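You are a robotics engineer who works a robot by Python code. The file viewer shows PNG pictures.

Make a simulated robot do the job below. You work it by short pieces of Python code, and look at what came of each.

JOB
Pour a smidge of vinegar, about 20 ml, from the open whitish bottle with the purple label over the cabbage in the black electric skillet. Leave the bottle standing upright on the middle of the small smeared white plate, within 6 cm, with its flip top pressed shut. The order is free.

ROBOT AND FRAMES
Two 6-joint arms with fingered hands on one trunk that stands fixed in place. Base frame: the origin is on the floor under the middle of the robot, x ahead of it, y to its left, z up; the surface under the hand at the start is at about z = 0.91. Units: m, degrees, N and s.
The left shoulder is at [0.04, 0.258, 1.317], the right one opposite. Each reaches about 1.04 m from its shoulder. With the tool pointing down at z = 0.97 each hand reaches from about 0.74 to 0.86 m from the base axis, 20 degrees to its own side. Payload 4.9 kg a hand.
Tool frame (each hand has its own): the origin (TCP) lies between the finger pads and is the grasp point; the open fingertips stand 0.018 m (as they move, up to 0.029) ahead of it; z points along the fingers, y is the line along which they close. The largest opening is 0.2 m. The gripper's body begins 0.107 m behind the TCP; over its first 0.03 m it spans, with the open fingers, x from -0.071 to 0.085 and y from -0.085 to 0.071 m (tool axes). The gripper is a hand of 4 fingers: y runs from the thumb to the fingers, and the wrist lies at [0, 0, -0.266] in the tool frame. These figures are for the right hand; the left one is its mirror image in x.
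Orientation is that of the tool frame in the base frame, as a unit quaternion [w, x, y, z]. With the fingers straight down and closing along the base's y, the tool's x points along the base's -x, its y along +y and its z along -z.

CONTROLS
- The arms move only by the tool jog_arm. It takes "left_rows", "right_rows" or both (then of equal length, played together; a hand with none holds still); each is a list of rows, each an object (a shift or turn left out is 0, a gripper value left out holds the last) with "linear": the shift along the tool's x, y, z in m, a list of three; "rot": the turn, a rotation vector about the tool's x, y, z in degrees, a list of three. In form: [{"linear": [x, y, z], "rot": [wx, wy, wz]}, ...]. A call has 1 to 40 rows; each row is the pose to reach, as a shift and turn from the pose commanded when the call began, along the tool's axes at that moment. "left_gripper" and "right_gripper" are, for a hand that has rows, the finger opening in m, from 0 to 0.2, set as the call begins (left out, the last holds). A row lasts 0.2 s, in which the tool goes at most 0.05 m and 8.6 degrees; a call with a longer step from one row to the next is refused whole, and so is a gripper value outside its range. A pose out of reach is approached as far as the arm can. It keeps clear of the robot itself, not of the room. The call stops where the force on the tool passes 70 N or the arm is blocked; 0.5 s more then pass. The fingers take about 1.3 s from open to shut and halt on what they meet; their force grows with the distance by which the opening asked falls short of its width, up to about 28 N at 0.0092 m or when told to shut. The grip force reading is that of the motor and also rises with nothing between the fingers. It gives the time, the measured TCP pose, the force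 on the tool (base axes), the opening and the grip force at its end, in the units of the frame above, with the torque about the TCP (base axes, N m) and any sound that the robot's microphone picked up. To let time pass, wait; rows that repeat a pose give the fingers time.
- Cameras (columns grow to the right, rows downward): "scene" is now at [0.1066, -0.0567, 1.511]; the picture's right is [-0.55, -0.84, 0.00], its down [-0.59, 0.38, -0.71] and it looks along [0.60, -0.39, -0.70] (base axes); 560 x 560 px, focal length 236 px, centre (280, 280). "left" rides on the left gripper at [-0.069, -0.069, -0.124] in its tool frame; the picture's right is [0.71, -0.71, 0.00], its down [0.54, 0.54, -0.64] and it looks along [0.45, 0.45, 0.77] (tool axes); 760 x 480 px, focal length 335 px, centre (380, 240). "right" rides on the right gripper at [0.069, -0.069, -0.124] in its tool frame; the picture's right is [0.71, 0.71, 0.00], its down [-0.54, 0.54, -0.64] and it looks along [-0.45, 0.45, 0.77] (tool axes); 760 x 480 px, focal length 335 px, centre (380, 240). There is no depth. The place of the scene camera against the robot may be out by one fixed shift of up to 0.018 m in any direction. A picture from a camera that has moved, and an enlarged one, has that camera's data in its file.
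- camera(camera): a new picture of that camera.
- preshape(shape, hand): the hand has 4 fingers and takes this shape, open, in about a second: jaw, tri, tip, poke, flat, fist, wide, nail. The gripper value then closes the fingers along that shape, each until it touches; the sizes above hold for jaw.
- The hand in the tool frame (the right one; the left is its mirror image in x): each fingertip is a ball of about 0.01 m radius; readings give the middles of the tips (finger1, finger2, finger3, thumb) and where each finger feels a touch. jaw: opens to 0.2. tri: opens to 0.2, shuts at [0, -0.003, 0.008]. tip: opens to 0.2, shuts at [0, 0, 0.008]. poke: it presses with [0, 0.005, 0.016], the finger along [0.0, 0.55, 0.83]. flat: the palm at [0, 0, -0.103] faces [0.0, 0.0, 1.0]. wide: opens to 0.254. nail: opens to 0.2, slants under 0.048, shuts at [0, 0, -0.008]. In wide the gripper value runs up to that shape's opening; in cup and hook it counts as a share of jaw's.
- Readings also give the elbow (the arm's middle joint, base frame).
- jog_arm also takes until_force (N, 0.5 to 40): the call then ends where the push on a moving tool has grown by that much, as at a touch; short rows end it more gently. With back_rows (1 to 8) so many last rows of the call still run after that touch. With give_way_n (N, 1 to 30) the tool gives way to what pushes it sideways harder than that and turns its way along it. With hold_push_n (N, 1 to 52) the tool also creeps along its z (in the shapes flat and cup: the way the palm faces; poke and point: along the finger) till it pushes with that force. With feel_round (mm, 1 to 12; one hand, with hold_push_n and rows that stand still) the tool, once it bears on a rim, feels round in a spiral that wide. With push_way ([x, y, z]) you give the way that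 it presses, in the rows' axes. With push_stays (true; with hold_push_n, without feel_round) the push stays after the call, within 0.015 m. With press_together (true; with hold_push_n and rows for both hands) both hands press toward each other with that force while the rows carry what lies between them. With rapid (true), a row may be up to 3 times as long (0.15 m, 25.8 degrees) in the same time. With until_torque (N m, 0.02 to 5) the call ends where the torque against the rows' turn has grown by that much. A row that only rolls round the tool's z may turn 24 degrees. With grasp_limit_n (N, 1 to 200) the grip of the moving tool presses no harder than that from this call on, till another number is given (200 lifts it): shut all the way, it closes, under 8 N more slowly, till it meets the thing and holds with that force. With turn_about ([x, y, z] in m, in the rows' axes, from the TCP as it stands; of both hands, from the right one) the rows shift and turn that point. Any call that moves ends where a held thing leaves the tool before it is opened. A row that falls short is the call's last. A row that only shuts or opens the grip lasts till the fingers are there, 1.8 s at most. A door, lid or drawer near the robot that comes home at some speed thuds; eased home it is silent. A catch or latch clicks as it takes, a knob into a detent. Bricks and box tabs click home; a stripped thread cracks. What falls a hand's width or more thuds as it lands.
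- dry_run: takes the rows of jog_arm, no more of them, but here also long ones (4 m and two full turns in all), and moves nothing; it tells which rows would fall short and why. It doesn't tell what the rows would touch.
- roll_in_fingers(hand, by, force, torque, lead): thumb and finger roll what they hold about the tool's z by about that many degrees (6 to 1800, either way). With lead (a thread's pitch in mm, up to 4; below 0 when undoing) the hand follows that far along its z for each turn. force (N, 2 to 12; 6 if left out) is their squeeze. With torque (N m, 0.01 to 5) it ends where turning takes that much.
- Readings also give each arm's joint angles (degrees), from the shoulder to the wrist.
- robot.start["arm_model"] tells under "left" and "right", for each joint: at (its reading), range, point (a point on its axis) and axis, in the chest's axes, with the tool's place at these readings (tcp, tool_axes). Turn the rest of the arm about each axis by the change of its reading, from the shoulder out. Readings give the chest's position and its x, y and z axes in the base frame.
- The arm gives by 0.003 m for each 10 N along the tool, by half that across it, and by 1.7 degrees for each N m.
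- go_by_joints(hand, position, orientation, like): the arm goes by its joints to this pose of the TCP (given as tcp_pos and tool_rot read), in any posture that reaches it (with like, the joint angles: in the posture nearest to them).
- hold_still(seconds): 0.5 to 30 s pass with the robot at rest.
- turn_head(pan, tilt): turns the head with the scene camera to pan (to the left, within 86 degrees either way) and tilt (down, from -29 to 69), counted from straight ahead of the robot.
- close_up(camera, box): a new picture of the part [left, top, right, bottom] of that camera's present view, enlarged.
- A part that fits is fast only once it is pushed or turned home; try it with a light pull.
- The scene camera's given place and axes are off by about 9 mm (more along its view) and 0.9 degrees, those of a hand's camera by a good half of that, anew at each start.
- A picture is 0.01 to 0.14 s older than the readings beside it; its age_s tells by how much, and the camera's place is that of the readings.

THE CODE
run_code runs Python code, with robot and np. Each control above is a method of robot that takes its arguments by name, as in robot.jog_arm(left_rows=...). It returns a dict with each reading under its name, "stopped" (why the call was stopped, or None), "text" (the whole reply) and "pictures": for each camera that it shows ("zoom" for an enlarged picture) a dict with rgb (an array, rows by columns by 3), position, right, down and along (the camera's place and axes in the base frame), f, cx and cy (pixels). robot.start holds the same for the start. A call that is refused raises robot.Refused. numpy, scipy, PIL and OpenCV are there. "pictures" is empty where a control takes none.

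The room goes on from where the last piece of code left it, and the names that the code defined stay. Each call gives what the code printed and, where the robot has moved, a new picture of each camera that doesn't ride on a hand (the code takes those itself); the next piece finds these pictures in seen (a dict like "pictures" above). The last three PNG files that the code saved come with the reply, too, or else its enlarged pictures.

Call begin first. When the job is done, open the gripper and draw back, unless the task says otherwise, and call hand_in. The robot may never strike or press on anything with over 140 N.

Request:
begin()

```text
The code runs in /workdir/runs/start0.
t: 0.0
left_tcp_pos: [0.328, 0.3628, 1.2839]
left_tool_rot: [0.0, 0.0, 1.0, 0.0]
left_wrist_force: [0.6, 1.0, -0.4]
left_wrist_torque: [-0.01, 0.01, 0.01]
left_gripper_width: 0.1997
left_gripper_force: 0.0
left_shape: jaw
left_fingertips: [[-0.1099, -0.0008, 0.0082], [-0.0003, 0.11, 0.0079], [0.1101, -0.0005, 0.0076], [-0.001, -0.1101, 0.0084]]
left_joint angles: [24.0, 132.0, 0.0, 130.1, -75.0, 102.8, -93.3]
left_elbow: [-0.0296, 0.5308, 1.559]
right_tcp_pos: [0.4391, -0.5004, 1.2841]
right_tool_rot: [-0.001, 0.252, 0.968, 0.0]
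right_wrist_force: [0.1, -1.0, -0.5]
right_wrist_torque: [-0.01, 0.01, -0.01]
right_gripper_width: 0.1999
right_gripper_force: 0.0
right_shape: jaw
right_fingertips: [[0.1087, 0.0, 0.0077], [0.0001, 0.1088, 0.0083], [-0.1091, 0.0002, 0.0078], [-0.0002, -0.1105, 0.0069]]
right_joint angles: [7.2, 126.6, 0.0, 105.0, -86.8, 106.9, 97.1]
right_elbow: [0.0434, -0.5587, 1.5434]
chest position: [-0.0004, 0.0009, 1.3175]
chest axes: [[1.0, 0.0, 0.0], [0.0, 1.0, 0.0], [0.0, 0.0, 1.0]]
head pan, tilt: [-33.2, 44.6]
at 0 s; pictures: scene
```

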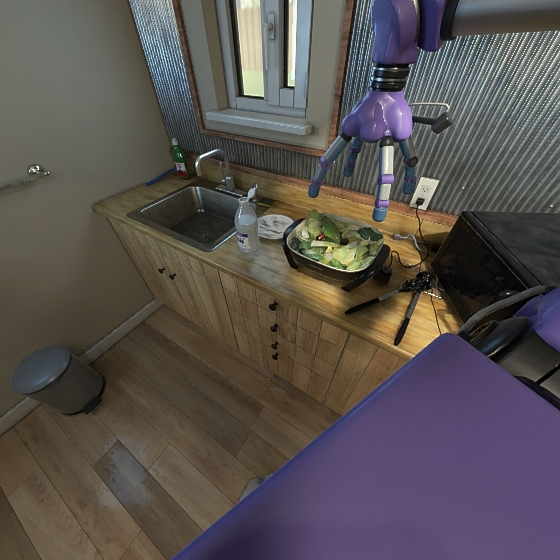

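```python
from PIL import Image
import json
print({k:(v if k not in('pictures','text') else None) for k,v in robot.start.items()})
def save(p,name):
    Image.fromarray(np.asarray(p['rgb']).astype(np.uint8)).save(name)
def meta(p): return {k:(np.round(v,4).tolist() if k!='rgb' else v.shape) for k,v in p.items()}
s0=robot.start['pictures']['scene']; print(meta(s0))
z=robot.close_up(camera='scene',box=[215,170,315,270]); z0=z['pictures']['zoom']; print(meta(z0)); save(z0,'z.png')
l=robot.camera(camera='left')['pictures']['left']; save(l,'l.png')
r=robot.camera(camera='right')['pictures']['right']; save(r,'r.png')
print(meta(l),meta(r))
```

```text
{'stopped': None, 'text': None, 't': 0.0, 'left_tcp_pos': [0.328, 0.3628, 1.2839], 'left_tool_rot': [0.0, 0.0, 1.0, 0.0], 'left_wrist_force': [0.6, 1.0, -0.4], 'left_wrist_torque': [-0.01, 0.01, 0.01], 'left_gripper_width': 0.1997, 'left_gripper_force': 0.0, 'left_shape': 'jaw', 'left_fingertips': [[-0.1099, -0.0008, 0.0082], [-0.0003, 0.11, 0.0079], [0.1101, -0.0005, 0.0076], [-0.001, -0.1101, 0.0084]], 'left_joint angles': [24.0, 132.0, 0.0, 130.1, -75.0, 102.8, -93.3], 'left_elbow': [-0.0296, 0.5308, 1.559], 'right_tcp_pos': [0.4391, -0.5004, 1.2841], 'right_tool_rot': [-0.001, 0.252, 0.968, 0.0], 'right_wrist_force': [0.1, -1.0, -0.5], 'right_wrist_torque': [-0.01, 0.01, -0.01], 'right_gripper_width': 0.1999, 'right_gripper_force': 0.0, 'right_shape': 'jaw', 'right_fingertips': [[0.1087, 0.0, 0.0077], [0.0001, 0.1088, 0.0083], [-0.1091, 0.0002, 0.0078], [-0.0002, -0.1105, 0.0069]], 'right_joint angles': [7.2, 126.6, 0.0, 105.0, -86.8, 106.9, 97.1], 'right_elbow': [0.0434, -0.5587, 1.5434], 'chest position': [-0.0004, 0.0009, 1.3175], 'chest axes': [[1.0, 0.0, 0.0], [0.0, 1.0, 0.0], [0.0, 0.0, 1.0]], 'head pan, tilt': [-33.2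, 44.6], 'pictures': None, 'arm_model': {'left': {'at': [23.98, 132.01, 0.0, 130.14, -75.04, 102.82, -93.33], 'range': [[-66.0, 170.0], [-23.0, 147.0], [0.0, 0.0], [2.0, 144.0], [-164.0, 164.0], [-164.0, 164.0], [-172.0, 172.0]], 'point': [[0.04, 0.1816, 0.0], [0.04, 0.2581, 0.0], [0.0096, 0.3413, 0.0685], [-0.0315, 0.5354, 0.2415], [0.0922, 0.493, 0.2548], [0.3286, 0.3634, 0.2322], [0.3286, 0.3634, 0.1772]], 'axis': [[0.0, -1.0, 0.0], [0.9137, 0.0, 0.4064], [0.0, 0.0, 0.0], [0.302, 0.6692, -0.6789], [-0.8738, 0.479, 0.0835], [-0.0507, 0.8644, 0.5002], [-0.0003, 0.0, 1.0]], 'slides': [False, False, False, False, False, False, False], 'tcp': [0.3287, 0.3634, -0.0335], 'tool_axes': [[-1.0, -0.0002, -0.0003], [-0.0002, 1.0, 0.0], [0.0003, 0.0, -1.0]]}, 'right': {'at': [7.21, 126.62, 0.0, 104.99, -86.83, 106.93, 97.08], 'range': [[-66.0, 170.0], [-23.0, 147.0], [0.0, 0.0], [2.0, 144.0], [-164.0, 164.0], [-164.0, 164.0], [-172.0, 172.0]], 'point': [[0.04, -0.1817, 0.0], [0.04, -0.2581, 0.0], [0.0316, -0.348, 0.0662], [0.0446, -0.5576, 0.2249], [0.1751, -0.5566, 0.2407], [0.4396, -0.5005, 0.2321], [0.4396, -0.5004, 0.1771]], 'axis': [[0.0, -1.0, 0.0], [-0.9921, 0.0, -0.1255], [0.0, 0.0, 0.0], [-0.1008, 0.5965, 0.7963], [0.9777, 0.2076, -0.0318], [0.3249, 0.8027, -0.5001], [0.0, 0.0001, -1.0]], 'slides': [False, False, False, False, False, False, False], 'tcp': [0.4396, -0.5004, -0.0336], 'tool_axes': [[-0.8736, 0.4866, 0.0001], [0.4866, 0.8736, 0.0001], [0.0, 0.0001, -1.0]]}}}
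{'position': [0.1066, -0.0567, 1.511], 'right': [-0.5475, -0.8368, 0.0], 'down': [-0.5876, 0.3845, -0.712], 'along': [0.5958, -0.3898, -0.7022], 'f': 236.2, 'cx': 280.0, 'cy': 280.0, 'age_s': 0.041, 'rgb': (560, 560, 3)}
{'position': [0.1066, -0.0567, 1.511], 'right': [-0.5475, -0.8368, 0.0], 'down': [-0.5876, 0.3845, -0.712], 'along': [0.5958, -0.3898, -0.7022], 'f': 1322.6, 'cx': 364.0, 'cy': 616.0, 'age_s': 0.041, 'rgb': (560, 560, 3)}
{'position': [0.3978, 0.2953, 1.406], 'right': [-0.7062, -0.708, -0.0011], 'down': [-0.5441, 0.5418, 0.6406], 'along': [-0.4531, 0.453, -0.7678], 'f': 335.3, 'cx': 380.0, 'cy': 240.0, 'age_s': 0.055, 'rgb': (480, 760, 3)} {'position': [0.3468, -0.5282, 1.4068], 'right': [-0.2741, 0.9617, -0.0011], 'down': [0.7369, 0.2108, 0.6423], 'along': [0.618, 0.1752, -0.7664], 'f': 335.3, 'cx': 380.0, 'cy': 240.0, 'age_s': 0.02, 'rgb': (480, 760, 3)}
at 0 s; pictures: z.png, l.png, r.png
```

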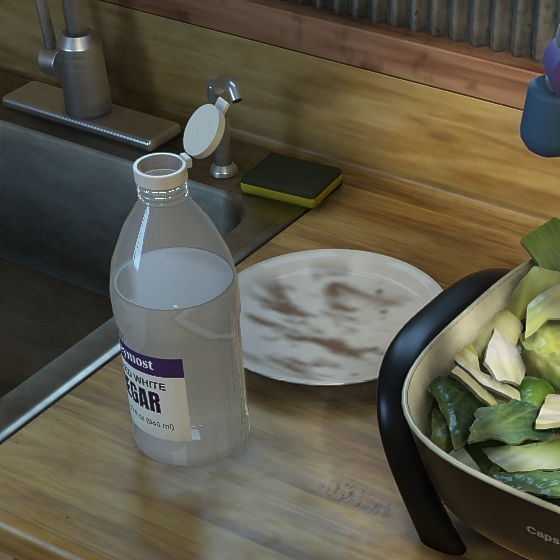

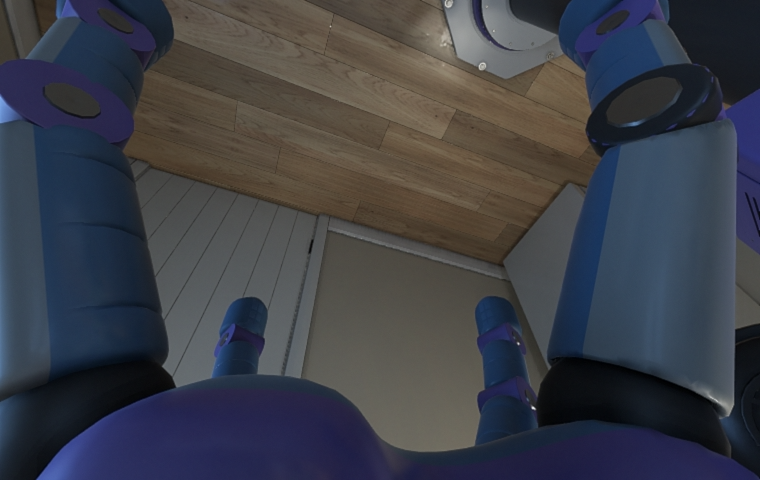

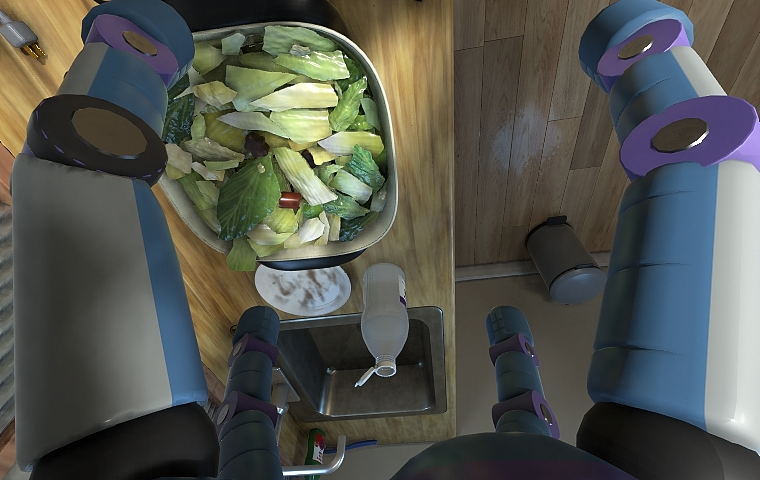

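```python
from scipy.spatial.transform import Rotation as Rot
np.set_printoptions(precision=4,suppress=True)
def ray(p,u,v):
    d=np.array(p['along'])+(u-p['cx'])/p['f']*np.array(p['right'])+(v-p['cy'])/p['f']*np.array(p['down'])
    return np.array(p['position']),d/np.linalg.norm(d)
def onz(p,u,v,z):
    o,d=ray(p,u,v); return o+d*(z-o[2])/d[2]
def proj(p,X):
    d=np.array(X)-np.array(p['position']); a=d@np.array(p['along'])
    return np.array([p['cx']+p['f']*(d@np.array(p['right']))/a,p['cy']+p['f']*(d@np.array(p['down']))/a])
def tri(*obs):
    A=np.zeros((3,3));b=np.zeros(3);rs=[]
    for p,u,v in obs:
        o,d=ray(p,u,v);M=np.eye(3)-np.outer(d,d);A+=M;b+=M@o;rs.append((o,M))
    X=np.linalg.solve(A,b)
    return X,[round(float(np.linalg.norm(M@(X-o))),4) for o,M in rs]
r0=r
print('mouth',tri((z0,160,164),(r0,385.5,371)))
print('plate',tri((z0,335,314),(r0,303,287)), onz(z0,335,314,0.92), onz(r0,303,287,0.92))
print('bottle base front',onz(z0,190,465,0.91), onz(r0,384,263,0.91))
for uv in [(283,240),(310,212),(385,232),(355,275),(333,243)]:
    print(uv,onz(s0,*uv,1.0))
print('counter edge',onz(s0,93,207,.91),onz(s0,410,358,.91),onz(r0,453,20,.91),onz(r0,456,430,.91))
z=robot.close_up(camera='right',box=[320,250,440,400]); zr0=z['pictures']['zoom']; save(zr0,'zr.png'); print(meta(zr0))
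z=robot.close_up(camera='scene',box=[260,180,420,320]); zs=z['pictures']['zoom']; save(zs,'zs.png'); print(meta(zs))
z=robot.close_up(camera='scene',box=[225,178,275,228]); zs2=z['pictures']['zoom']; save(zs2,'zs2.png'); print(meta(zs2))
```

```text
mouth (array([ 0.8336, -0.3807,  1.1304]), [0.0017, 0.0017])
plate (array([ 0.8852, -0.5391,  0.9437]), [0.0008, 0.0008]) [ 0.9192 -0.5597  0.92  ] [ 0.9114 -0.5398  0.92  ]
bottle base front [ 0.8179 -0.3699  0.91  ] [ 0.8043 -0.3899  0.91  ]
(283, 240) [ 0.7114 -0.4657  1.    ]
(310, 212) [ 0.8213 -0.6803  1.    ]
(385, 232) [ 0.5391 -0.8266  1.    ]
(355, 275) [ 0.4296 -0.5502  1.    ]
(333, 243) [ 0.5954 -0.6085  1.    ]
counter edge [1.6159 0.1351 0.91  ] [ 0.171  -0.5205  0.91  ] [ 0.3781 -0.4252  0.91  ] [1.5478 0.1042 0.91  ]
{'position': [0.3468, -0.5282, 1.4068], 'right': [-0.2741, 0.9617, -0.0011], 'down': [0.7369, 0.2108, 0.6423], 'along': [0.618, 0.1752, -0.7664], 'f': 1073.1, 'cx': 380.0, 'cy': -32.0, 'age_s': 0.02, 'rgb': (480, 760, 3)}
{'position': [0.1066, -0.0567, 1.511], 'right': [-0.5475, -0.8368, 0.0], 'down': [-0.5876, 0.3845, -0.712], 'along': [0.5958, -0.3898, -0.7022], 'f': 826.6, 'cx': 70.0, 'cy': 385.0, 'age_s': 0.041, 'rgb': (560, 560, 3)}
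{'position': [0.1066, -0.0567, 1.511], 'right': [-0.5475, -0.8368, 0.0], 'down': [-0.5876, 0.3845, -0.712], 'along': [0.5958, -0.3898, -0.7022], 'f': 2645.2, 'cx': 616.0, 'cy': 1142.4, 'age_s': 0.041, 'rgb': (560, 560, 3)}
at 0 s; pictures: zr.png, zs.png, zs2.png
```

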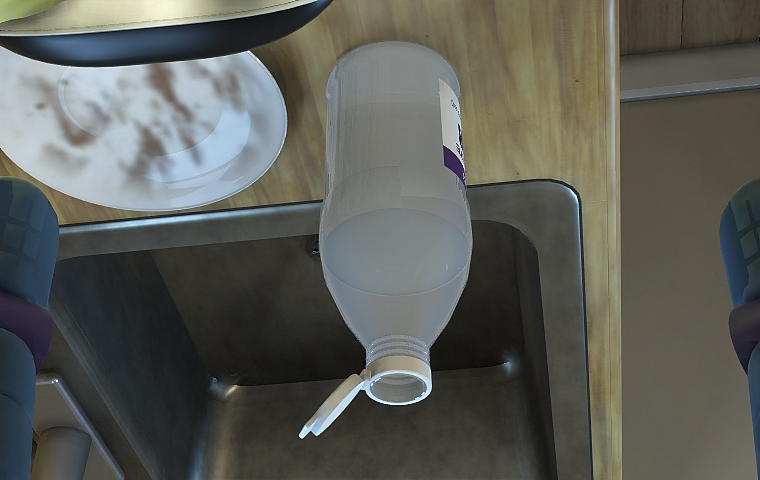

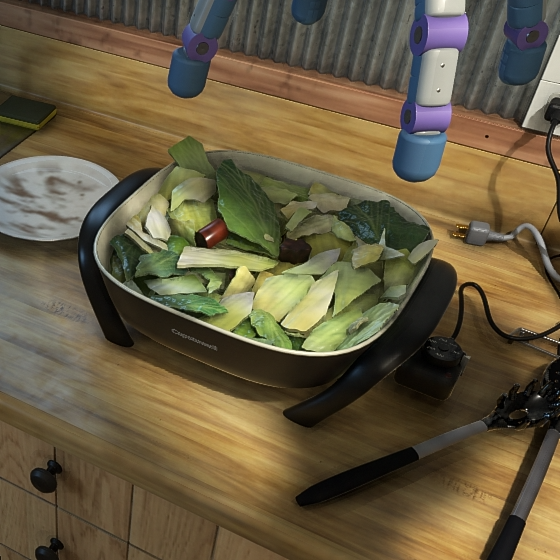

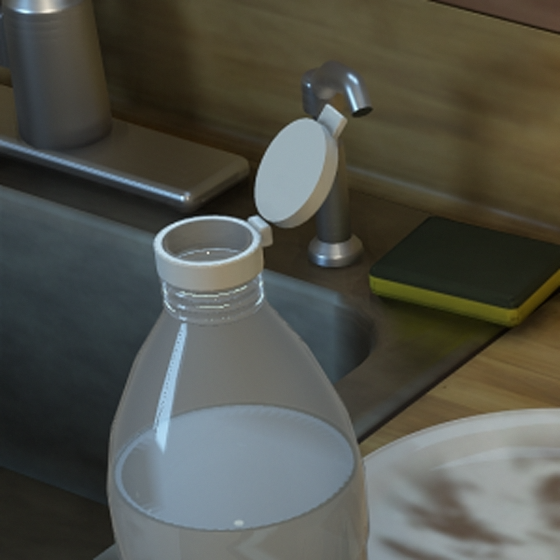

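```python
def show(o,h='right'):
    print('t',o['t'],'stopped',o['stopped'],'pos',o[h+'_tcp_pos'],'rot',o[h+'_tool_rot'],'F',o[h+'_wrist_force'],'T',o[h+'_wrist_torque'],'w',o[h+'_gripper_width'],'gf',o[h+'_gripper_force'],'J',o[h+'_joint angles'])
o=robot.hold_still(seconds=5); print(o['text'])
o=robot.preshape(shape='tri',hand='right'); print(o['right_fingertips'])
ims=[]
for w in [0.2,0.14,0.085,0.03]:
    o=robot.jog_arm(right_rows=[{}]*2,right_gripper=w); print(w,o['right_fingertips'],o['right_gripper_width'])
    ims.append(robot.close_up(camera='scene',box=[280,50,480,250])['pictures']['zoom']['rgb'])
Image.fromarray(np.vstack([np.hstack(ims[:2]),np.hstack(ims[2:])])).save('tri.png')
o=robot.preshape(shape='jaw',hand='right'); print(o['right_fingertips'])
ims=[]
for w in [0.2,0.16,0.125,0.03]:
    o=robot.jog_arm(right_rows=[{}]*2,right_gripper=w); print(w,o['right_fingertips'],o['right_gripper_width'])
    ims.append(robot.close_up(camera='scene',box=[280,50,480,250])['pictures']['zoom']['rgb'])
Image.fromarray(np.vstack([np.hstack(ims[:2]),np.hstack(ims[2:])])).save('jaw.png')
o=robot.jog_arm(right_rows=[{}]*2,right_gripper=0.2); print(o['text'])
```

```text
t: 5.0
left_tcp_pos: [0.3281, 0.3628, 1.2839]
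left_tool_rot: [0.0, 0.0, 1.0, 0.0]
left_wrist_force: [-0.9, 0.7, -0.7]
left_mean force: [-0.05, -0.05, -0.15]
left_wrist_torque: [0.0, 0.0, 0.02]
left_gripper_width: 0.1997
left_gripper_force: 0.0
left_shape: jaw
left_fingertips: [[-0.1099, -0.0008, 0.0082], [-0.0003, 0.11, 0.0079], [0.1101, -0.0005, 0.0076], [-0.001, -0.1101, 0.0084]]
left_joint angles: [24.0, 132.0, 0.0, 130.1, -75.0, 102.8, -93.3]
left_elbow: [-0.0296, 0.5308, 1.559]
right_tcp_pos: [0.4391, -0.5004, 1.2841]
right_tool_rot: [-0.001, 0.252, 0.968, 0.0]
right_wrist_force: [-0.5, 0.4, 0.0]
right_mean force: [0.02, 0.12, -0.04]
right_wrist_torque: [0.01, 0.02, 0.02]
right_gripper_width: 0.1999
right_gripper_force: 0.2
right_shape: jaw
right_fingertips: [[0.1087, 0.0, 0.0077], [0.0001, 0.1088, 0.0083], [-0.1091, 0.0002, 0.0078], [-0.0002, -0.1105, 0.0069]]
right_joint angles: [7.2, 126.6, 0.0, 105.0, -86.8, 106.9, 97.1]
right_elbow: [0.0434, -0.5587, 1.5434]
chest position: [-0.0004, 0.0009, 1.3175]
chest axes: [[1.0, 0.0, 0.0], [0.0, 1.0, 0.0], [0.0, 0.0, 1.0]]
head pan, tilt: [-33.2, 44.6]
[[0.1087, 0.0, 0.0077], [0.0001, 0.1088, 0.0083], [-0.1091, 0.0002, 0.0078], [-0.0002, -0.1105, 0.0069]]
0.2 [[0.1087, 0.0, 0.0077], [0.0001, 0.1088, 0.0083], [-0.1091, 0.0002, 0.0078], [-0.0002, -0.1105, 0.0069]] 0.1999
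0.14 [[0.0792, 0.0004, 0.0075], [0.0, 0.0788, 0.0081], [-0.0788, -0.0001, 0.0079], [0.0013, -0.0805, 0.0094]] 0.1397
0.085 [[0.0511, 0.0004, 0.0081], [0.0002, 0.0513, 0.0076], [-0.0519, -0.0002, 0.0079], [0.0007, -0.0517, 0.0078]] 0.0845
0.03 [[0.024, -0.0001, 0.008], [-0.0006, 0.0243, 0.0082], [-0.0244, 0.0006, 0.008], [0.0002, -0.0249, 0.0084]] 0.0296
[[0.108, -0.0005, 0.009], [0.0005, 0.1085, 0.0095], [-0.1077, -0.0002, 0.0087], [0.0004, -0.1071, 0.009]]
0.2 [[0.1094, -0.0008, 0.0091], [-0.0003, 0.1102, 0.0081], [-0.11, 0.0001, 0.0087], [-0.0001, -0.1101, 0.0079]] 0.1982
0.16 [[0.0877, 0.0, 0.0092], [0.0005, 0.0888, 0.0087], [-0.0879, 0.0005, 0.0077], [-0.0005, -0.0894, 0.0083]] 0.1543
0.125 [[0.0721, -0.0012, 0.0074], [-0.0001, 0.0716, 0.008], [-0.0721, 0.0003, 0.008], [0.0003, -0.0721, 0.0079]] 0.1244
0.03 [[0.0129, -0.0001, 0.0029], [-0.0001, 0.0143, 0.0025], [-0.0145, 0.0, 0.0028], [-0.0004, -0.0173, 0.0036]] 0.0296
t: 20.2
left_tcp_pos: [0.3281, 0.3628, 1.2839]
left_tool_rot: [0.0, 0.0, 1.0, 0.0]
left_wrist_force: [0.9, 0.5, 0.6]
left_mean force: [-0.07, 0.0, 0.05]
left_wrist_torque: [0.0, -0.01, -0.03]
left_gripper_width: 0.1997
left_gripper_force: 0.1
left_shape: jaw
left_fingertips: [[-0.1099, -0.0008, 0.0082], [-0.0003, 0.11, 0.0079], [0.1101, -0.0005, 0.0076], [-0.001, -0.1101, 0.0084]]
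left_joint angles: [24.0, 132.0, 0.0, 130.1, -75.0, 102.8, -93.3]
left_elbow: [-0.0296, 0.5308, 1.559]
right_tcp_pos: [0.4391, -0.5004, 1.2841]
right_tool_rot: [-0.001, 0.252, 0.968, 0.0]
right_wrist_force: [0.2, 0.0, -0.2]
right_mean force: [-0.13, -0.23, -0.17]
right_wrist_torque: [0.0, 0.02, 0.0]
right_gripper_width: 0.2
right_gripper_force: 0.2
right_shape: jaw
right_fingertips: [[0.1093, 0.0001, 0.0077], [-0.0004, 0.1109, 0.008], [-0.1102, 0.0, 0.008], [0.0004, -0.1099, 0.0084]]
right_joint angles: [7.2, 126.6, 0.0, 105.0, -86.8, 106.9, 97.1]
right_elbow: [0.0434, -0.5587, 1.5434]
right joints allow a turn about the tool's z of: [70.0, -270.0]
chest position: [-0.0004, 0.0009, 1.3175]
chest axes: [[1.0, 0.0, 0.0], [0.0, 1.0, 0.0], [0.0, 0.0, 1.0]]
head pan, tilt: [-33.2, 44.6]
at 20 s; pictures: scene, tri.png, jaw.png
```

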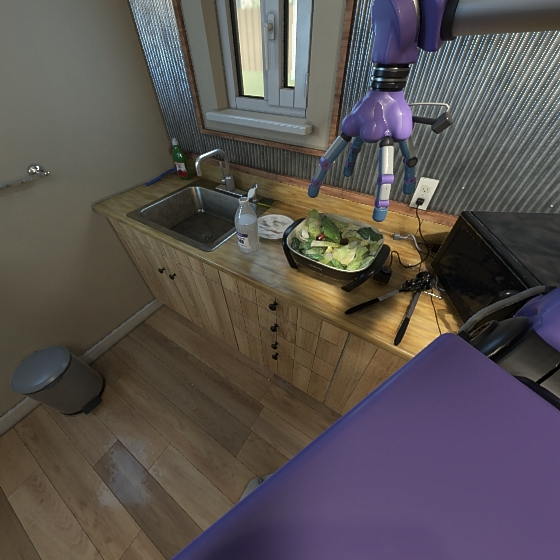

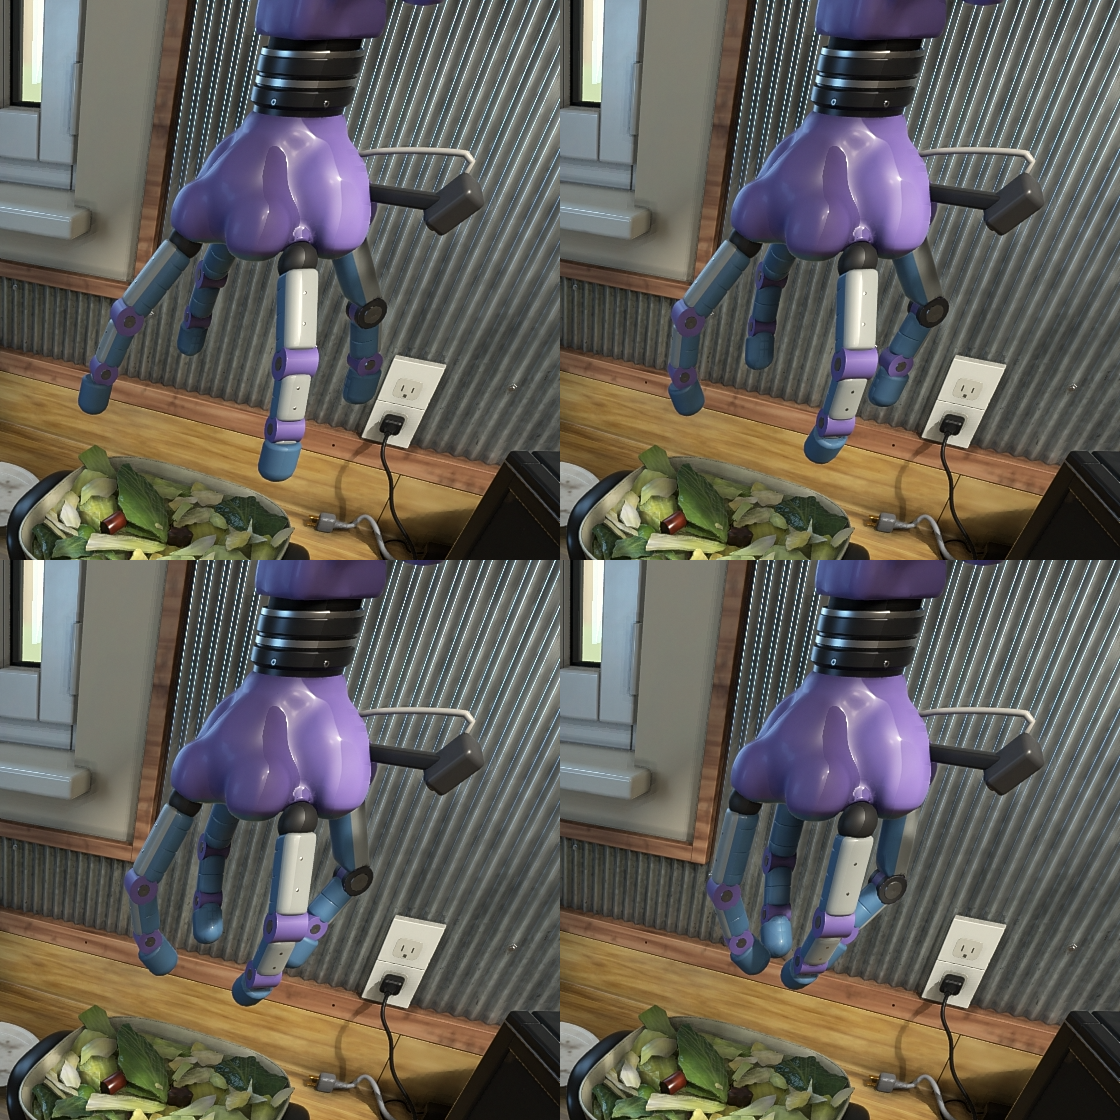

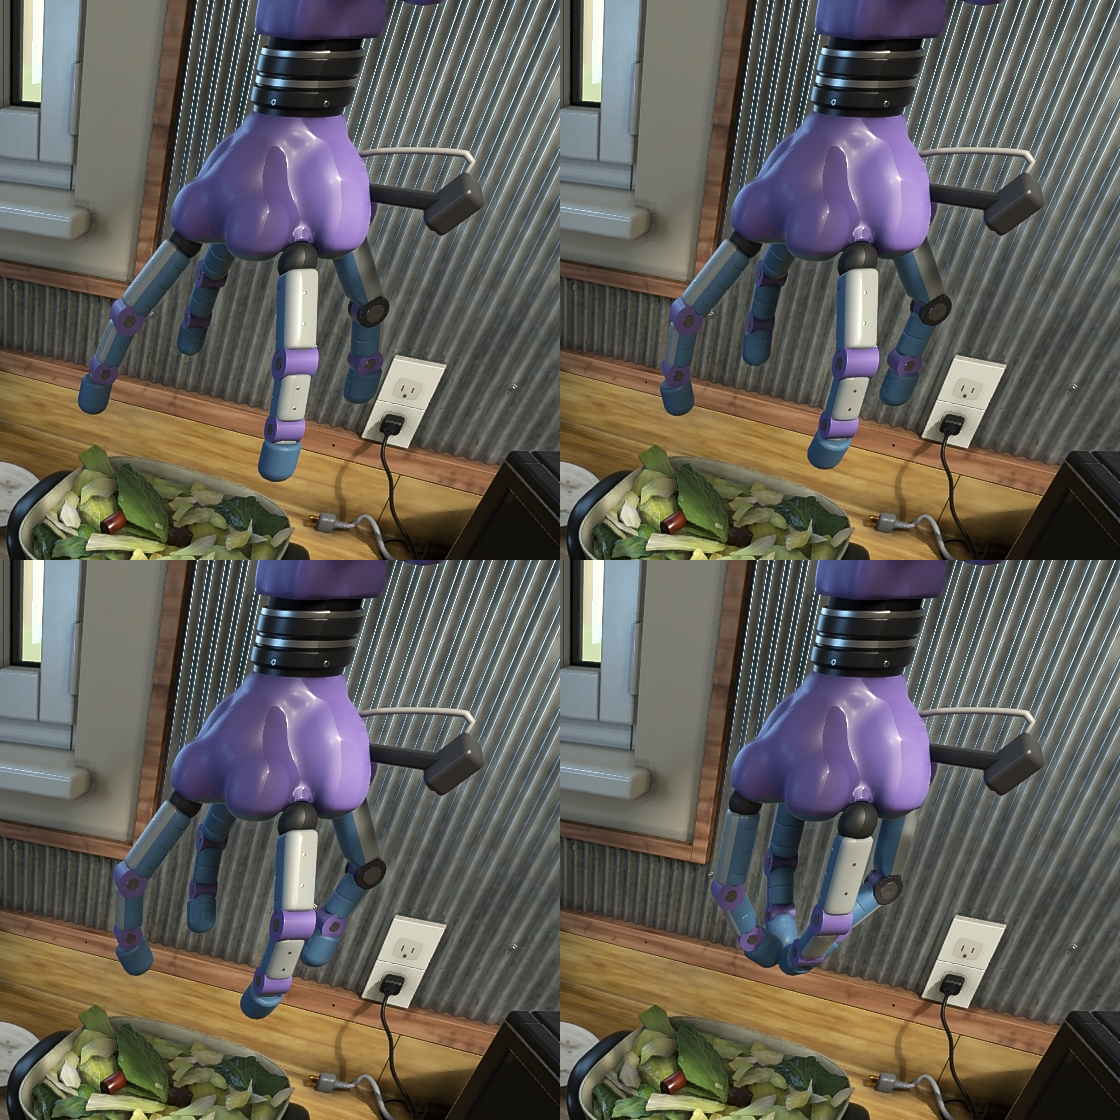

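```python
from scipy.optimize import least_squares
AM=robot.start['arm_model']; CH=np.array([-0.0004,0.0009,1.3175])
def q2R(q): return Rot.from_quat([q[1],q[2],q[3],q[0]]).as_matrix()
def R2q(R):
    q=Rot.from_matrix(R).as_quat(); return [float(q[3]),float(q[0]),float(q[1]),float(q[2])]
def fk(J,h='right',pts=False):
    m=AM[h]; R=np.eye(3); t=np.zeros(3); P=[]
    for i in range(7):
        p=np.array(m['point'][i]); P.append(R@p+t+CH)
        a=np.array(m['axis'][i])
        if np.linalg.norm(a)<0.5: continue
        Ri=Rot.from_rotvec(a/np.linalg.norm(a)*np.radians(J[i]-m['at'][i])).as_matrix()
        t=R@(p-Ri@p)+t; R=R@Ri
    out=(R@np.array(m['tcp'])+t+CH, R@np.array(m['tool_axes']).T)
    return out+(P,) if pts else out
IDX=[0,1,3,4,5,6]
def ik(p,R,J0,h='right'):
    rg=np.array(AM[h]['range'])[IDX]
    def f(x):
        J=np.zeros(7);J[IDX]=x; pp,RR=fk(J,h)
        return np.r_[(pp-p),0.3*Rot.from_matrix(RR@R.T).as_rotvec()]
    x0=np.clip(np.array(J0,float)[IDX],rg[:,0]+.01,rg[:,1]-.01)
    s=least_squares(f,x0,bounds=(rg[:,0],rg[:,1]),x_scale=50.)
    J=np.zeros(7);J[IDX]=s.x; return J,float(np.linalg.norm(s.fun))
last=o
CMD={h:(np.array(o[h+'_tcp_pos']),q2R(o[h+'_tool_rot'])) for h in('left','right')}
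def meas(h='right'): return np.array(last[h+'_tcp_pos']),q2R(last[h+'_tool_rot'])
def sync(h='right'): CMD[h]=meas(h)
def mkrows(poses,h='right'):
    p0,R0=CMD[h]
    return [{'linear':(R0.T@(p-p0)).tolist(),'rot':np.degrees(Rot.from_matrix(R0.T@R).as_rotvec()).tolist()} for p,R in poses]
def interp(a,b,ds=0.025,da=5.,ease=True):
    (p0,R0),(p1,R1)=a,b
    rv=Rot.from_matrix(R0.T@R1).as_rotvec()
    k=max(np.linalg.norm(p1-p0)/ds,np.degrees(np.linalg.norm(rv))/da)
    n=max(1,int(np.ceil(k*(1.5 if ease else 1))))
    ss=np.arange(1,n+1)/n
    if ease: ss=ss*ss*(3-2*ss)
    return [(p0+s*(p1-p0),R0@Rot.from_rotvec(s*rv).as_matrix()) for s in ss]
def play(poses,h='right',grip=None,quiet=False,**kw):
    global last
    for i in range(0,len(poses),40):
        ch=poses[i:i+40]; a={h+'_rows':mkrows(ch,h)}
        if grip is not None and i==0: a[h+'_gripper']=grip
        last=robot.jog_arm(**a,**kw)
        if last['stopped']:
            sync(h); print('STOP',last['stopped']); break
        CMD[h]=ch[-1]
        e=np.linalg.norm(meas(h)[0]-CMD[h][0])
        if e>0.012: print('DEVIATION',e,last['text']); break
    if not quiet: show(last,h)
    return last
def goto(p,R=None,h='right',ds=0.025,da=5.,ease=True,**kw):
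    R=CMD[h][1] if R is None else R
    return play(interp(CMD[h],(np.array(p,float),R),ds,da,ease),h,**kw)
def cam(c): return robot.camera(camera=c)['pictures'][c]
def zoom(c,box): return robot.close_up(camera=c,box=[int(b) for b in box])['pictures']['zoom']
def Rz(a): return Rot.from_euler('z',a,degrees=True).as_matrix()
def side(yaw,pitch,roll=0):
    # camera on top for roll 0 (right hand); roll about tool z
    y,pt=np.radians([yaw,pitch]); z=np.array([np.cos(y)*np.cos(pt),np.sin(y)*np.cos(pt),-np.sin(pt)])
    up=np.array([np.cos(y)*np.sin(pt),np.sin(y)*np.sin(pt),np.cos(pt)]); rt=np.cross(z,up)
    x=(up+rt)/2**.5; yy=np.cross(z,x)
    return np.c_[x,yy,z]@Rz(roll)
print(fk(o['right_joint angles'])[0])
R=side(0,0); print(R@np.array([1,-1,0])/2**.5)
J0=o['right_joint angles']
for name,p,yaw,pit in [('grasp',(0.835,-0.38,0.985),-20,0),('grasp',(0.835,-0.38,0.985),-45,10),('plate',(0.9,-0.55,0.995),-45,5),('plate',(0.9,-0.55,0.995),-55,12),('pour',(0.52,-0.7,1.12),-45,10)]:
    for roll in (0,90,-90,180):
        J,e=ik(np.array(p),side(yaw,pit,roll),J0); print(name,yaw,pit,roll,J.round(0),round(e,4),fk(J,pts=True)[2][3].round(2))
goto([0.66,-0.47,1.32])
r1=cam('right'); save(r1,'r.png')
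```

```text
[ 0.4393 -0.4993  1.2837]
[0. 0. 1.]
grasp -20 0 0 [ -41.  147.    0.  102. -164.   29.   84.] 0.2584 [ 0.27 -0.46  1.53]
grasp -20 0 90 [-64. 147.   0.  98.  -4. -76.  61.] 0.154 [ 0.33 -0.46  1.43]
grasp -20 0 -90 [ 18.   4.   0.  78. -63. -23. 122.] 0.0 [ 0.19 -0.28  0.97]
grasp -20 0 180 [ 18.   4.   0.  78. -63. -23.  32.] 0.0 [ 0.19 -0.28  0.97]
grasp -45 10 0 [ -44.  147.    0.  104. -164.   40.   91.] 0.2498 [ 0.28 -0.46  1.52]
grasp -45 10 90 [ -42.  147.    0.  106. -164.   44.  172.] 0.2534 [ 0.28 -0.46  1.53]
grasp -45 10 -90 [ 30.  -6.   0.  68. -60. -59. 132.] 0.0 [ 0.25 -0.22  1.01]
grasp -45 10 180 [  24.   15.    0.   66. -164.    5.  135.] 0.2179 [ 0.22 -0.35  1.  ]
plate -45 5 0 [ -57.  147.    0.   81. -164.   36.   94.] 0.2003 [ 0.32 -0.46  1.46]
plate -45 5 90 [ -55.  147.    0.   84. -164.   41.  172.] 0.2071 [ 0.31 -0.46  1.47]
plate -45 5 -90 [ 44.   9.   0.  41. -69. -45. 146.] 0.0 [ 0.32 -0.31  1.08]
plate -45 5 180 [ 44.   9.   0.  41. -69. -45.  56.] 0.0 [ 0.32 -0.31  1.08]
plate -55 12 0 [ -58.  147.    0.   82. -164.   39.   97.] 0.2008 [ 0.32 -0.46  1.46]
plate -55 12 90 [ -55.  147.    0.   85. -162.   44.  172.] 0.2114 [ 0.32 -0.46  1.47]
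plate -55 12 -90 [ 55.   6.   0.  28. -61. -57. 149.] 0.0 [ 0.36 -0.3   1.13]
plate -55 12 180 [ 68.   6.   0.   2. -74. -56.  76.] 0.0066 [ 0.4  -0.3   1.21]
pour -45 10 0 [ -33.  131.    0.  111. -164.   83.   57.] 0.137 [ 0.2  -0.54  1.5 ]
pour -45 10 90 [ -33.  131.    0.  111. -164.   83.  147.] 0.137 [ 0.2  -0.54  1.5 ]
pour -45 10 -90 [-20.  79.   0. 117.  15. -93. 172.] 0.0639 [ 0.05 -0.62  1.24]
pour -45 10 180 [   2.   87.    0.  104. -164.   81.  172.] 0.1791 [ 0.07 -0.63  1.3 ]
DEVIATION 0.12576971018492494 t: 22.0
left_tcp_pos: [0.3278, 0.3628, 1.284]
left_tool_rot: [0.0, 0.0, 1.0, 0.0]
left_wrist_force: [0.1, 0.3, 0.2]
left_wrist_torque: [0.01, -0.05, 0.02]
left_gripper_width: 0.1998
left_gripper_force: 0.1
left_shape: jaw
left_fingertips: [[-0.1099, -0.0008, 0.0082], [-0.0003, 0.11, 0.0079], [0.1101, -0.0005, 0.0076], [-0.001, -0.1101, 0.0084]]
left_joint angles: [24.0, 132.1, 0.0, 130.2, -75.0, 102.8, -93.3]
left_elbow: [-0.0321, 0.5346, 1.5585]
right_tcp_pos: [0.5373, -0.4877, 1.2988]
right_tool_rot: [0.001, 0.251, 0.968, 0.001]
right_wrist_force: [-1.1, 0.0, 0.1]
right_wrist_torque: [0.0, 0.03, 0.01]
right_gripper_width: 0.2
right_gripper_force: 0.0
right_shape: jaw
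right_fingertips: [[0.1093, 0.0001, 0.0077], [-0.0004, 0.1109, 0.008], [-0.1102, 0.0, 0.008], [0.0004, -0.1099, 0.0084]]
right_joint angles: [-12.8, 146.7, 0.0, 88.0, -61.1, 94.1, 89.7]
right_elbow: [0.1409, -0.463, 1.6122]
right hand out of reach, approached as far as the arm can: row 7 (row 7: joint 2 at its end (1 is at the shoulder); short by 0.014 m and 0.0 degrees)
right joints allow a turn about the tool's z of: [80.0, -260.0]
chest position: [-0.0007, 0.0008, 1.3175]
chest axes: [[1.0, -0.0001, 0.0002], [0.0001, 1.0, 0.0001], [-0.0002, -0.0001, 1.0]]
head pan, tilt: [-33.2, 44.6]
t 22.0 stopped None pos [0.5373, -0.4877, 1.2988] rot [0.001, 0.251, 0.968, 0.001] F [-1.1, 0.0, 0.1] T [0.0, 0.03, 0.01] w 0.2 gf 0.0 J [-12.8, 146.7, 0.0, 88.0, -61.1, 94.1, 89.7]
at 22 s; pictures: scene, r.png
```

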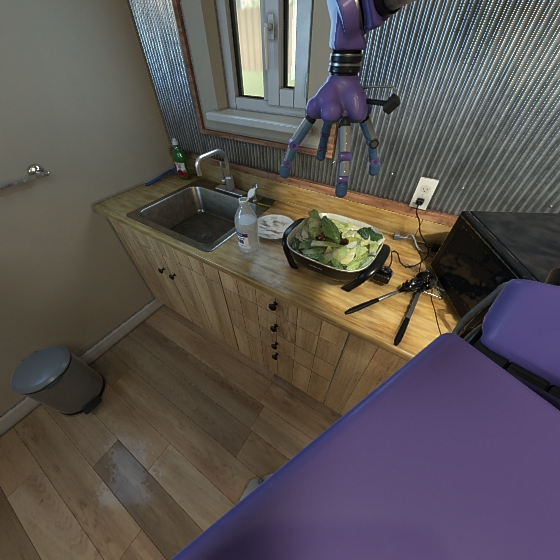

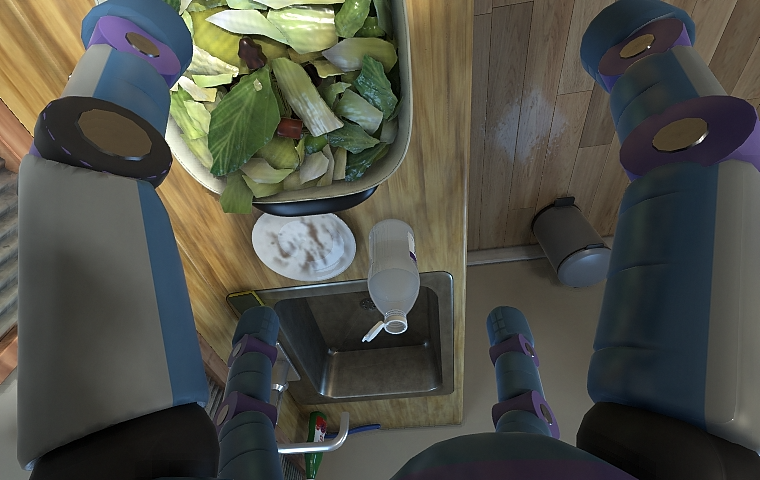

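```python
sync()
zr1=zoom('right',[240,180,440,360]); save(zr1,'zr.png'); print(meta(zr1))
zr1b=zoom('right',[350,295,430,350]); save(zr1b,'zr2.png'); print(meta(zr1b))
rng=np.random.default_rng(0)
def allik(p,R,h='right',n=40):
    rg=np.array(AM[h]['range']); S=[]
    for k in range(n):
        J,e=ik(np.array(p),R,rng.uniform(rg[:,0],rg[:,1]),h)
        if e<1e-3 and not any(np.abs(J-s).max()<2 for s in S): S.append(J)
    return S
for name,p,yaw,pit in [('grasp',(0.835,-0.38,0.985),-20,0),('grasp',(0.835,-0.38,0.985),-45,10),('plate',(0.9,-0.55,0.995),-45,5),('plate',(0.9,-0.55,0.995),-55,12),('pour',(0.52,-0.7,1.12),-45,10),('pour',(0.56,-0.72,1.12),-20,10)]:
    print(name,yaw,pit)
    for J in allik(p,side(yaw,pit,0),n=25): print('   ',J.round(0),fk(J,pts=True)[2][3].round(2))
```

```text
{'position': [0.4427, -0.5139, 1.4219], 'right': [-0.2753, 0.9613, 0.002], 'down': [0.7348, 0.209, 0.6453], 'along': [0.6199, 0.1792, -0.7639], 'f': 894.2, 'cx': 486.7, 'cy': 160.0, 'age_s': 0.035, 'rgb': (480, 760, 3)}
{'position': [0.4427, -0.5139, 1.4219], 'right': [-0.2753, 0.9613, 0.002], 'down': [0.7348, 0.209, 0.6453], 'along': [0.6199, 0.1792, -0.7639], 'f': 2926.5, 'cx': 292.7, 'cy': -480.0, 'age_s': 0.035, 'rgb': (480, 760, 3)}
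grasp -20 0
    [ 18.   4.   0.  78. 105.  23.  20.] [ 0.19 -0.28  0.97]
    [  18.    4.    0.   78.  -63.  -23. -148.] [ 0.19 -0.28  0.97]
grasp -45 10
    [30. -6.  0. 68. 88. 59. 11.] [ 0.25 -0.22  1.01]
    [  30.   -6.    0.   68.  -60.  -59. -138.] [ 0.25 -0.22  1.01]
plate -45 5
    [  44.    9.    0.   41.  -69.  -45. -124.] [ 0.32 -0.31  1.08]
    [44.  9.  0. 41. 88. 45. 33.] [ 0.32 -0.31  1.08]
plate -55 12
    [  55.    6.    0.   28.  -61.  -57. -121.] [ 0.36 -0.3   1.13]
    [55.  6.  0. 28. 88. 57. 29.] [ 0.36 -0.3   1.13]
pour -45 10
pour -20 10
at 22 s; pictures: zr.png, zr2.png
```

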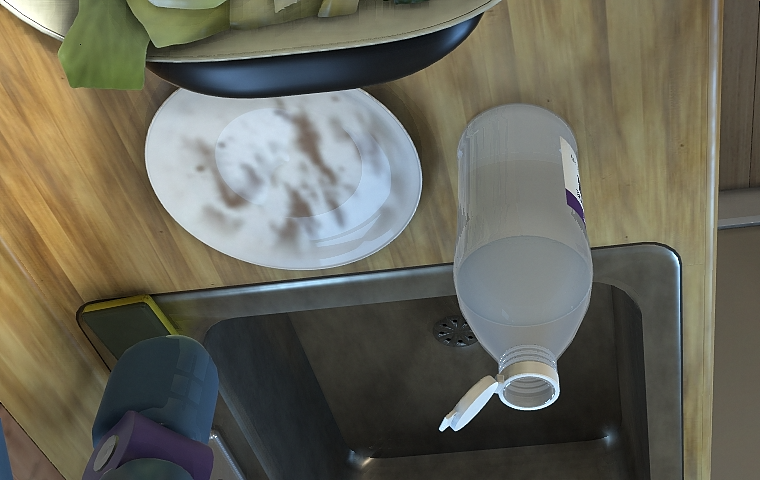

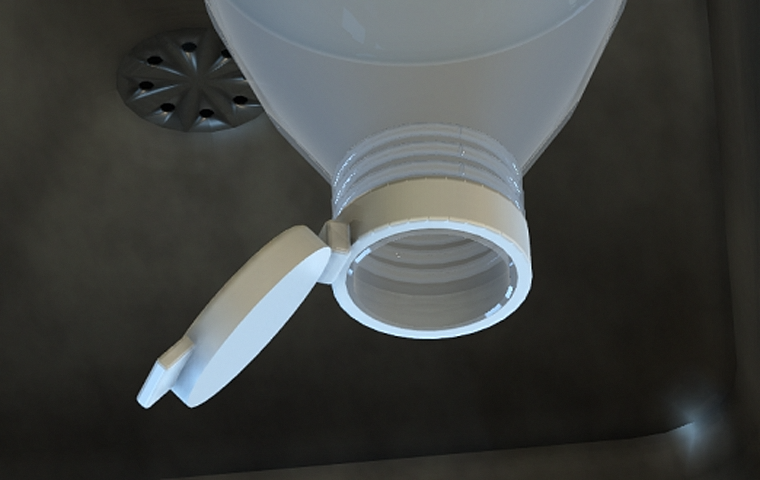

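```python
import cv2
print('mouth',tri((zs2,208.5,240),(zr0,399,388),(zr1b,432,280)), tri((zr0,399,388),(zr1b,432,280)))
print('tab',tri((zs2,337,112),(zr0,302,434),(zr1b,143,403)))
print('hinge',tri((zs2,262,224),(zr0,364,379),(zr1b,331,262)))
def fitcirc(p,uvs,z):
    P=np.array([onz(p,u,v,z)[:2] for u,v in uvs])
    A=np.c_[2*P,np.ones(len(P))]; s=np.linalg.lstsq(A,(P**2).sum(1),rcond=None)[0]
    r=np.sqrt(s[2]+s[0]**2+s[1]**2); return s[:2].round(4),round(r,4),np.abs(np.linalg.norm(P-s[:2],axis=1)-r).max().round(4)
for z in (0.91,0.92,0.93,0.94):
    print(z,'plate r1',fitcirc(zr1,[(145,153),(160,107),(178,90),(362,89),(405,130),(422,180),(400,235),(350,263),(305,270),(240,258),(180,220)],z),
      'scene',fitcirc(z0,[(240,270),(280,255),(330,249),(390,257),(430,276),(443,290),(375,381),(330,385),(280,380),(246,369)],z),
      'r0',fitcirc(zr0,[(250,52),(275,80),(287,120),(275,160),(230,195),(160,211),(90,204),(30,178),(0,150)],z))
for z in (1.12,1.13,1.14):
    print(z,'mouth r1',fitcirc(zr1b,[(332,278),(432,220),(532,280),(432,339),(360,320),(505,320)],z),'scene',fitcirc(zs2,[(154,242),(208,215),(262,238),(208,264),(170,257),(246,256)],z))
for z in (0.91,0.92):
    print(z,'base r1',fitcirc(zr1,[(458,145),(470,120),(495,107),(520,103),(550,111),(572,130)],z),'scene',fitcirc(z0,[(135,445),(155,461),(185,466),(220,460),(243,445),(250,428)],z))
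for z in (0.99,1.0,1.01):
    print(z,'skillet',[onz(zs,*uv,z)[:2].round(3) for uv in [(95,240),(115,285),(200,325),(320,355),(385,325),(435,245),(400,200),(300,168),(200,152),(140,185)]])
print('skillet foot',onz(zs,125,345,.91),onz(zs,300,424,.91))
print('handle', tri((zs,82,245),(zr1,470,35)))
print('red',tri((zs,211,235),(r0,290,200),(r1,290,128)),'leaf tip',tri((zs,190,137),(r0,229,269),(r1,223,212)))
```

```text
mouth (array([ 0.8307, -0.3795,  1.1319]), [0.0013, 0.0019, 0.0013]) (array([ 0.8368, -0.3774,  1.1271]), [0.0015, 0.0015])
tab (array([ 0.8318, -0.4274,  1.1616]), [0.0003, 0.0019, 0.0019])
hinge (array([ 0.8294, -0.3977,  1.1321]), [0.002, 0.0032, 0.0019])
0.91 plate r1 (array([ 0.9152, -0.5359]), np.float64(0.1035), np.float64(0.0014)) scene (array([ 0.9377, -0.5649]), np.float64(0.1058), np.float64(0.0015)) r0 (array([ 0.9207, -0.5417]), np.float64(0.1056), np.float64(0.0012))
0.92 plate r1 (array([ 0.906 , -0.5355]), np.float64(0.1015), np.float64(0.0014)) scene (array([ 0.9239, -0.5564]), np.float64(0.1041), np.float64(0.0014)) r0 (array([ 0.9091, -0.5415]), np.float64(0.1034), np.float64(0.0012))
0.93 plate r1 (array([ 0.8968, -0.5351]), np.float64(0.0994), np.float64(0.0014)) scene (array([ 0.91 , -0.548]), np.float64(0.1023), np.float64(0.0014)) r0 (array([ 0.8975, -0.5412]), np.float64(0.1013), np.float64(0.0012))
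0.94 plate r1 (array([ 0.8875, -0.5346]), np.float64(0.0974), np.float64(0.0013)) scene (array([ 0.8962, -0.5395]), np.float64(0.1005), np.float64(0.0014)) r0 (array([ 0.886 , -0.5409]), np.float64(0.0992), np.float64(0.0012))
1.12 mouth r1 (array([ 0.8467, -0.3723]), np.float64(0.0173), np.float64(0.0003)) scene (array([ 0.8568, -0.3909]), np.float64(0.0172), np.float64(0.0006))
1.13 mouth r1 (array([ 0.8333, -0.377 ]), np.float64(0.0167), np.float64(0.0003)) scene (array([ 0.8376, -0.3824]), np.float64(0.0168), np.float64(0.0005))
1.14 mouth r1 (array([ 0.82  , -0.3817]), np.float64(0.0161), np.float64(0.0003)) scene (array([ 0.8184, -0.3738]), np.float64(0.0164), np.float64(0.0005))
0.91 base r1 (array([ 0.8436, -0.3748]), np.float64(0.0442), np.float64(0.0007)) scene (array([ 0.8556, -0.3908]), np.float64(0.0444), np.float64(0.0003))
0.92 base r1 (array([ 0.8358, -0.3776]), np.float64(0.0434), np.float64(0.0007)) scene (array([ 0.8431, -0.3853]), np.float64(0.0437), np.float64(0.0003))
0.99 skillet [array([ 0.722, -0.492]), array([ 0.645, -0.464]), array([ 0.549, -0.497]), array([ 0.454, -0.563]), array([ 0.451, -0.647]), array([ 0.513, -0.795]), array([ 0.595, -0.834]), array([ 0.711, -0.788]), array([ 0.808, -0.711]), array([ 0.787, -0.601])]
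1.0 skillet [array([ 0.711, -0.484]), array([ 0.635, -0.456]), array([ 0.54 , -0.488]), array([ 0.448, -0.553]), array([ 0.444, -0.635]), array([ 0.505, -0.781]), array([ 0.585, -0.819]), array([ 0.699, -0.774]), array([ 0.795, -0.698]), array([ 0.774, -0.591])]
1.01 skillet [array([ 0.699, -0.475]), array([ 0.625, -0.449]), array([ 0.532, -0.48 ]), array([ 0.441, -0.543]), array([ 0.438, -0.624]), array([ 0.497, -0.767]), array([ 0.576, -0.804]), array([ 0.688, -0.76 ]), array([ 0.781, -0.686]), array([ 0.76, -0.58])]
skillet foot [ 0.6357 -0.4744  0.91  ] [ 0.4462 -0.5505  0.91  ]
handle (array([ 0.6887, -0.4518,  1.019 ]), [0.0004, 0.0004])
red (array([ 0.6291, -0.5765,  1.0161]), [0.0027, 0.0027, 0.0012]) leaf tip (array([ 0.7565, -0.6472,  1.0489]), [0.0031, 0.0035, 0.0018])
at 22 s; pictures: none, as the robot has not moved
```

```python
def profile(p,uvs,ax,zs_):
    out=[]
    for z in zs_:
        out.append(min(np.linalg.norm(onz(p,u,v,z)[:2]-ax) for u,v in uvs))
    return np.array(out)
def dens(pts,n=8):
    pts=np.array(pts,float); return [pts[i]+(pts[i+1]-pts[i])*k/n for i in range(len(pts)-1) for k in range(n)]
ax1=onz(zr1b,432,280,1.131)[:2]
zz=np.arange(0.92,1.135,0.01)
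L=dens([(458,145),(459,200),(455,250),(454,272),(459,295),(470,322),(485,345),(499,362)]); Rr=dens([(577,140),(584,210),(591,255),(593,275),(590,298),(581,325),(570,345),(558,362)])
for z,a,b in zip(zz,profile(zr1,L,ax1,zz),profile(zr1,Rr,ax1,zz)): print(round(z,3),round(a,4),round(b,4),round((a+b)/2,4))
for z in (1.03,1.04,1.05): print('level',z,fitcirc(zs2,[(116,470),(135,432),(180,411),(240,404),(310,416),(350,445),(355,465),(330,505),(240,529),(160,515)],z), onz(zs2,208.5,240,1.131))
for z in (0.91,1.0,1.15,1.2): print('micro',z,onz(s0,431,265,z),onz(s0,463,212,z),onz(s0,465,322,z))
Jg=[30,-6,0,68,88,59,11]
for name,p,yaw,pit,roll in [('stage',(0.62,-0.2,1.2),-35,12,0),('pre',(0.72,-0.30,1.03),-35,12,0),('grasp',(0.833,-0.378,1.005),-35,12,0),('plate',(0.895,-0.54,1.01),-55,12,0),('plate',(0.895,-0.54,1.01),-57,15,0),('plate up',(0.895,-0.54,1.08),-55,12,0),('pour0',(0.55,-0.65,1.17),-60,12,0),('pour',(0.53,-0.65,1.1),-60,12,-72),('pour',(0.55,-0.65,1.1),-50,12,-72)]:
    J,e=ik(np.array(p),side(yaw,pit,roll),Jg); P=fk(J,pts=True)[2]; print(name,J.round(0),round(e,4),P[3].round(2),P[5].round(2))
robot.turn_head(pan=-70,tilt=35); save(cam('scene'),'s.png'); sM=cam('scene'); robot.turn_head(pan=-33.2,tilt=40)
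```

```text
0.92 0.0436 0.0428 0.0432
0.93 0.0433 0.0427 0.043
0.94 0.0429 0.0425 0.0427
0.95 0.0426 0.0424 0.0425
0.96 0.0423 0.0422 0.0423
0.97 0.0419 0.0421 0.042
0.98 0.0416 0.0421 0.0418
0.99 0.042 0.0418 0.0419
1.0 0.0423 0.0418 0.0421
1.01 0.0426 0.042 0.0423
1.02 0.043 0.0422 0.0426
1.03 0.0432 0.0424 0.0428
1.04 0.0433 0.0424 0.0428
1.05 0.0416 0.0418 0.0417
1.06 0.039 0.0399 0.0395
1.07 0.0358 0.0367 0.0362
1.08 0.0315 0.033 0.0323
1.09 0.0267 0.0281 0.0274
1.1 0.0208 0.0223 0.0216
1.11 0.0173 0.0178 0.0175
1.12 0.0224 0.0216 0.022
1.13 0.0324 0.0311 0.0318
level 1.03 (array([ 0.8706, -0.3972]), np.float64(0.0422), np.float64(0.0022)) [ 0.8352 -0.3811  1.131 ]
level 1.04 (array([ 0.8547, -0.3902]), np.float64(0.0413), np.float64(0.0022)) [ 0.8352 -0.3811  1.131 ]
level 1.05 (array([ 0.8388, -0.3831]), np.float64(0.0405), np.float64(0.0021)) [ 0.8352 -0.3811  1.131 ]
micro 0.91 [ 0.3656 -0.925   0.91  ] [ 0.5185 -1.4453  0.91  ] [ 0.1519 -0.765   0.91  ]
micro 1.0 [ 0.3268 -0.795   1.    ] [ 0.4568 -1.2374  1.    ] [ 0.1451 -0.659   1.    ]
micro 1.15 [ 0.2622 -0.5783  1.15  ] [ 0.354  -0.8908  1.15  ] [ 0.1338 -0.4822  1.15  ]
micro 1.2 [ 0.2406 -0.506   1.2   ] [ 0.3197 -0.7753  1.2   ] [ 0.1301 -0.4232  1.2   ]
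stage [ 12. -23.   0. 130. 125.  72. -62.] 0.1242 [ 0.14 -0.11  0.99] [ 0.42 -0.2   1.26]
pre [  9. -20.   0. 103. 100.  52. -16.] 0.0 [ 0.12 -0.13  0.97] [ 0.51 -0.15  1.09]
grasp [ 25.  -3.   0.  79. 108.  51.  -4.] 0.0 [ 0.23 -0.24  0.99] [ 0.62 -0.23  1.06]
plate [52.  6.  0. 36. 91. 60. 22.] 0.0 [ 0.35 -0.29  1.11] [ 0.75 -0.33  1.07]
plate [54.  5.  0. 33. 93. 62. 20.] 0.0 [ 0.36 -0.29  1.13] [ 0.76 -0.32  1.08]
plate up [51.  6.  0. 47. 98. 64.  8.] 0.0 [ 0.35 -0.3   1.11] [ 0.75 -0.33  1.14]
pour0 [ -3.  66.   0. 123. 133. 113.  -3.] 0.0 [ 0.07 -0.6   1.16] [ 0.42 -0.42  1.23]
pour [-12.  63.   0. 122. 128. 109. -66.] 0.0 [ 0.04 -0.59  1.15] [ 0.4  -0.42  1.16]
pour [-25.  90.   0. 122. 145.  98. -37.] 0.0065 [ 0.07 -0.63  1.3 ] [ 0.39 -0.45  1.15]
at 25 s; pictures: scene, s.png
```

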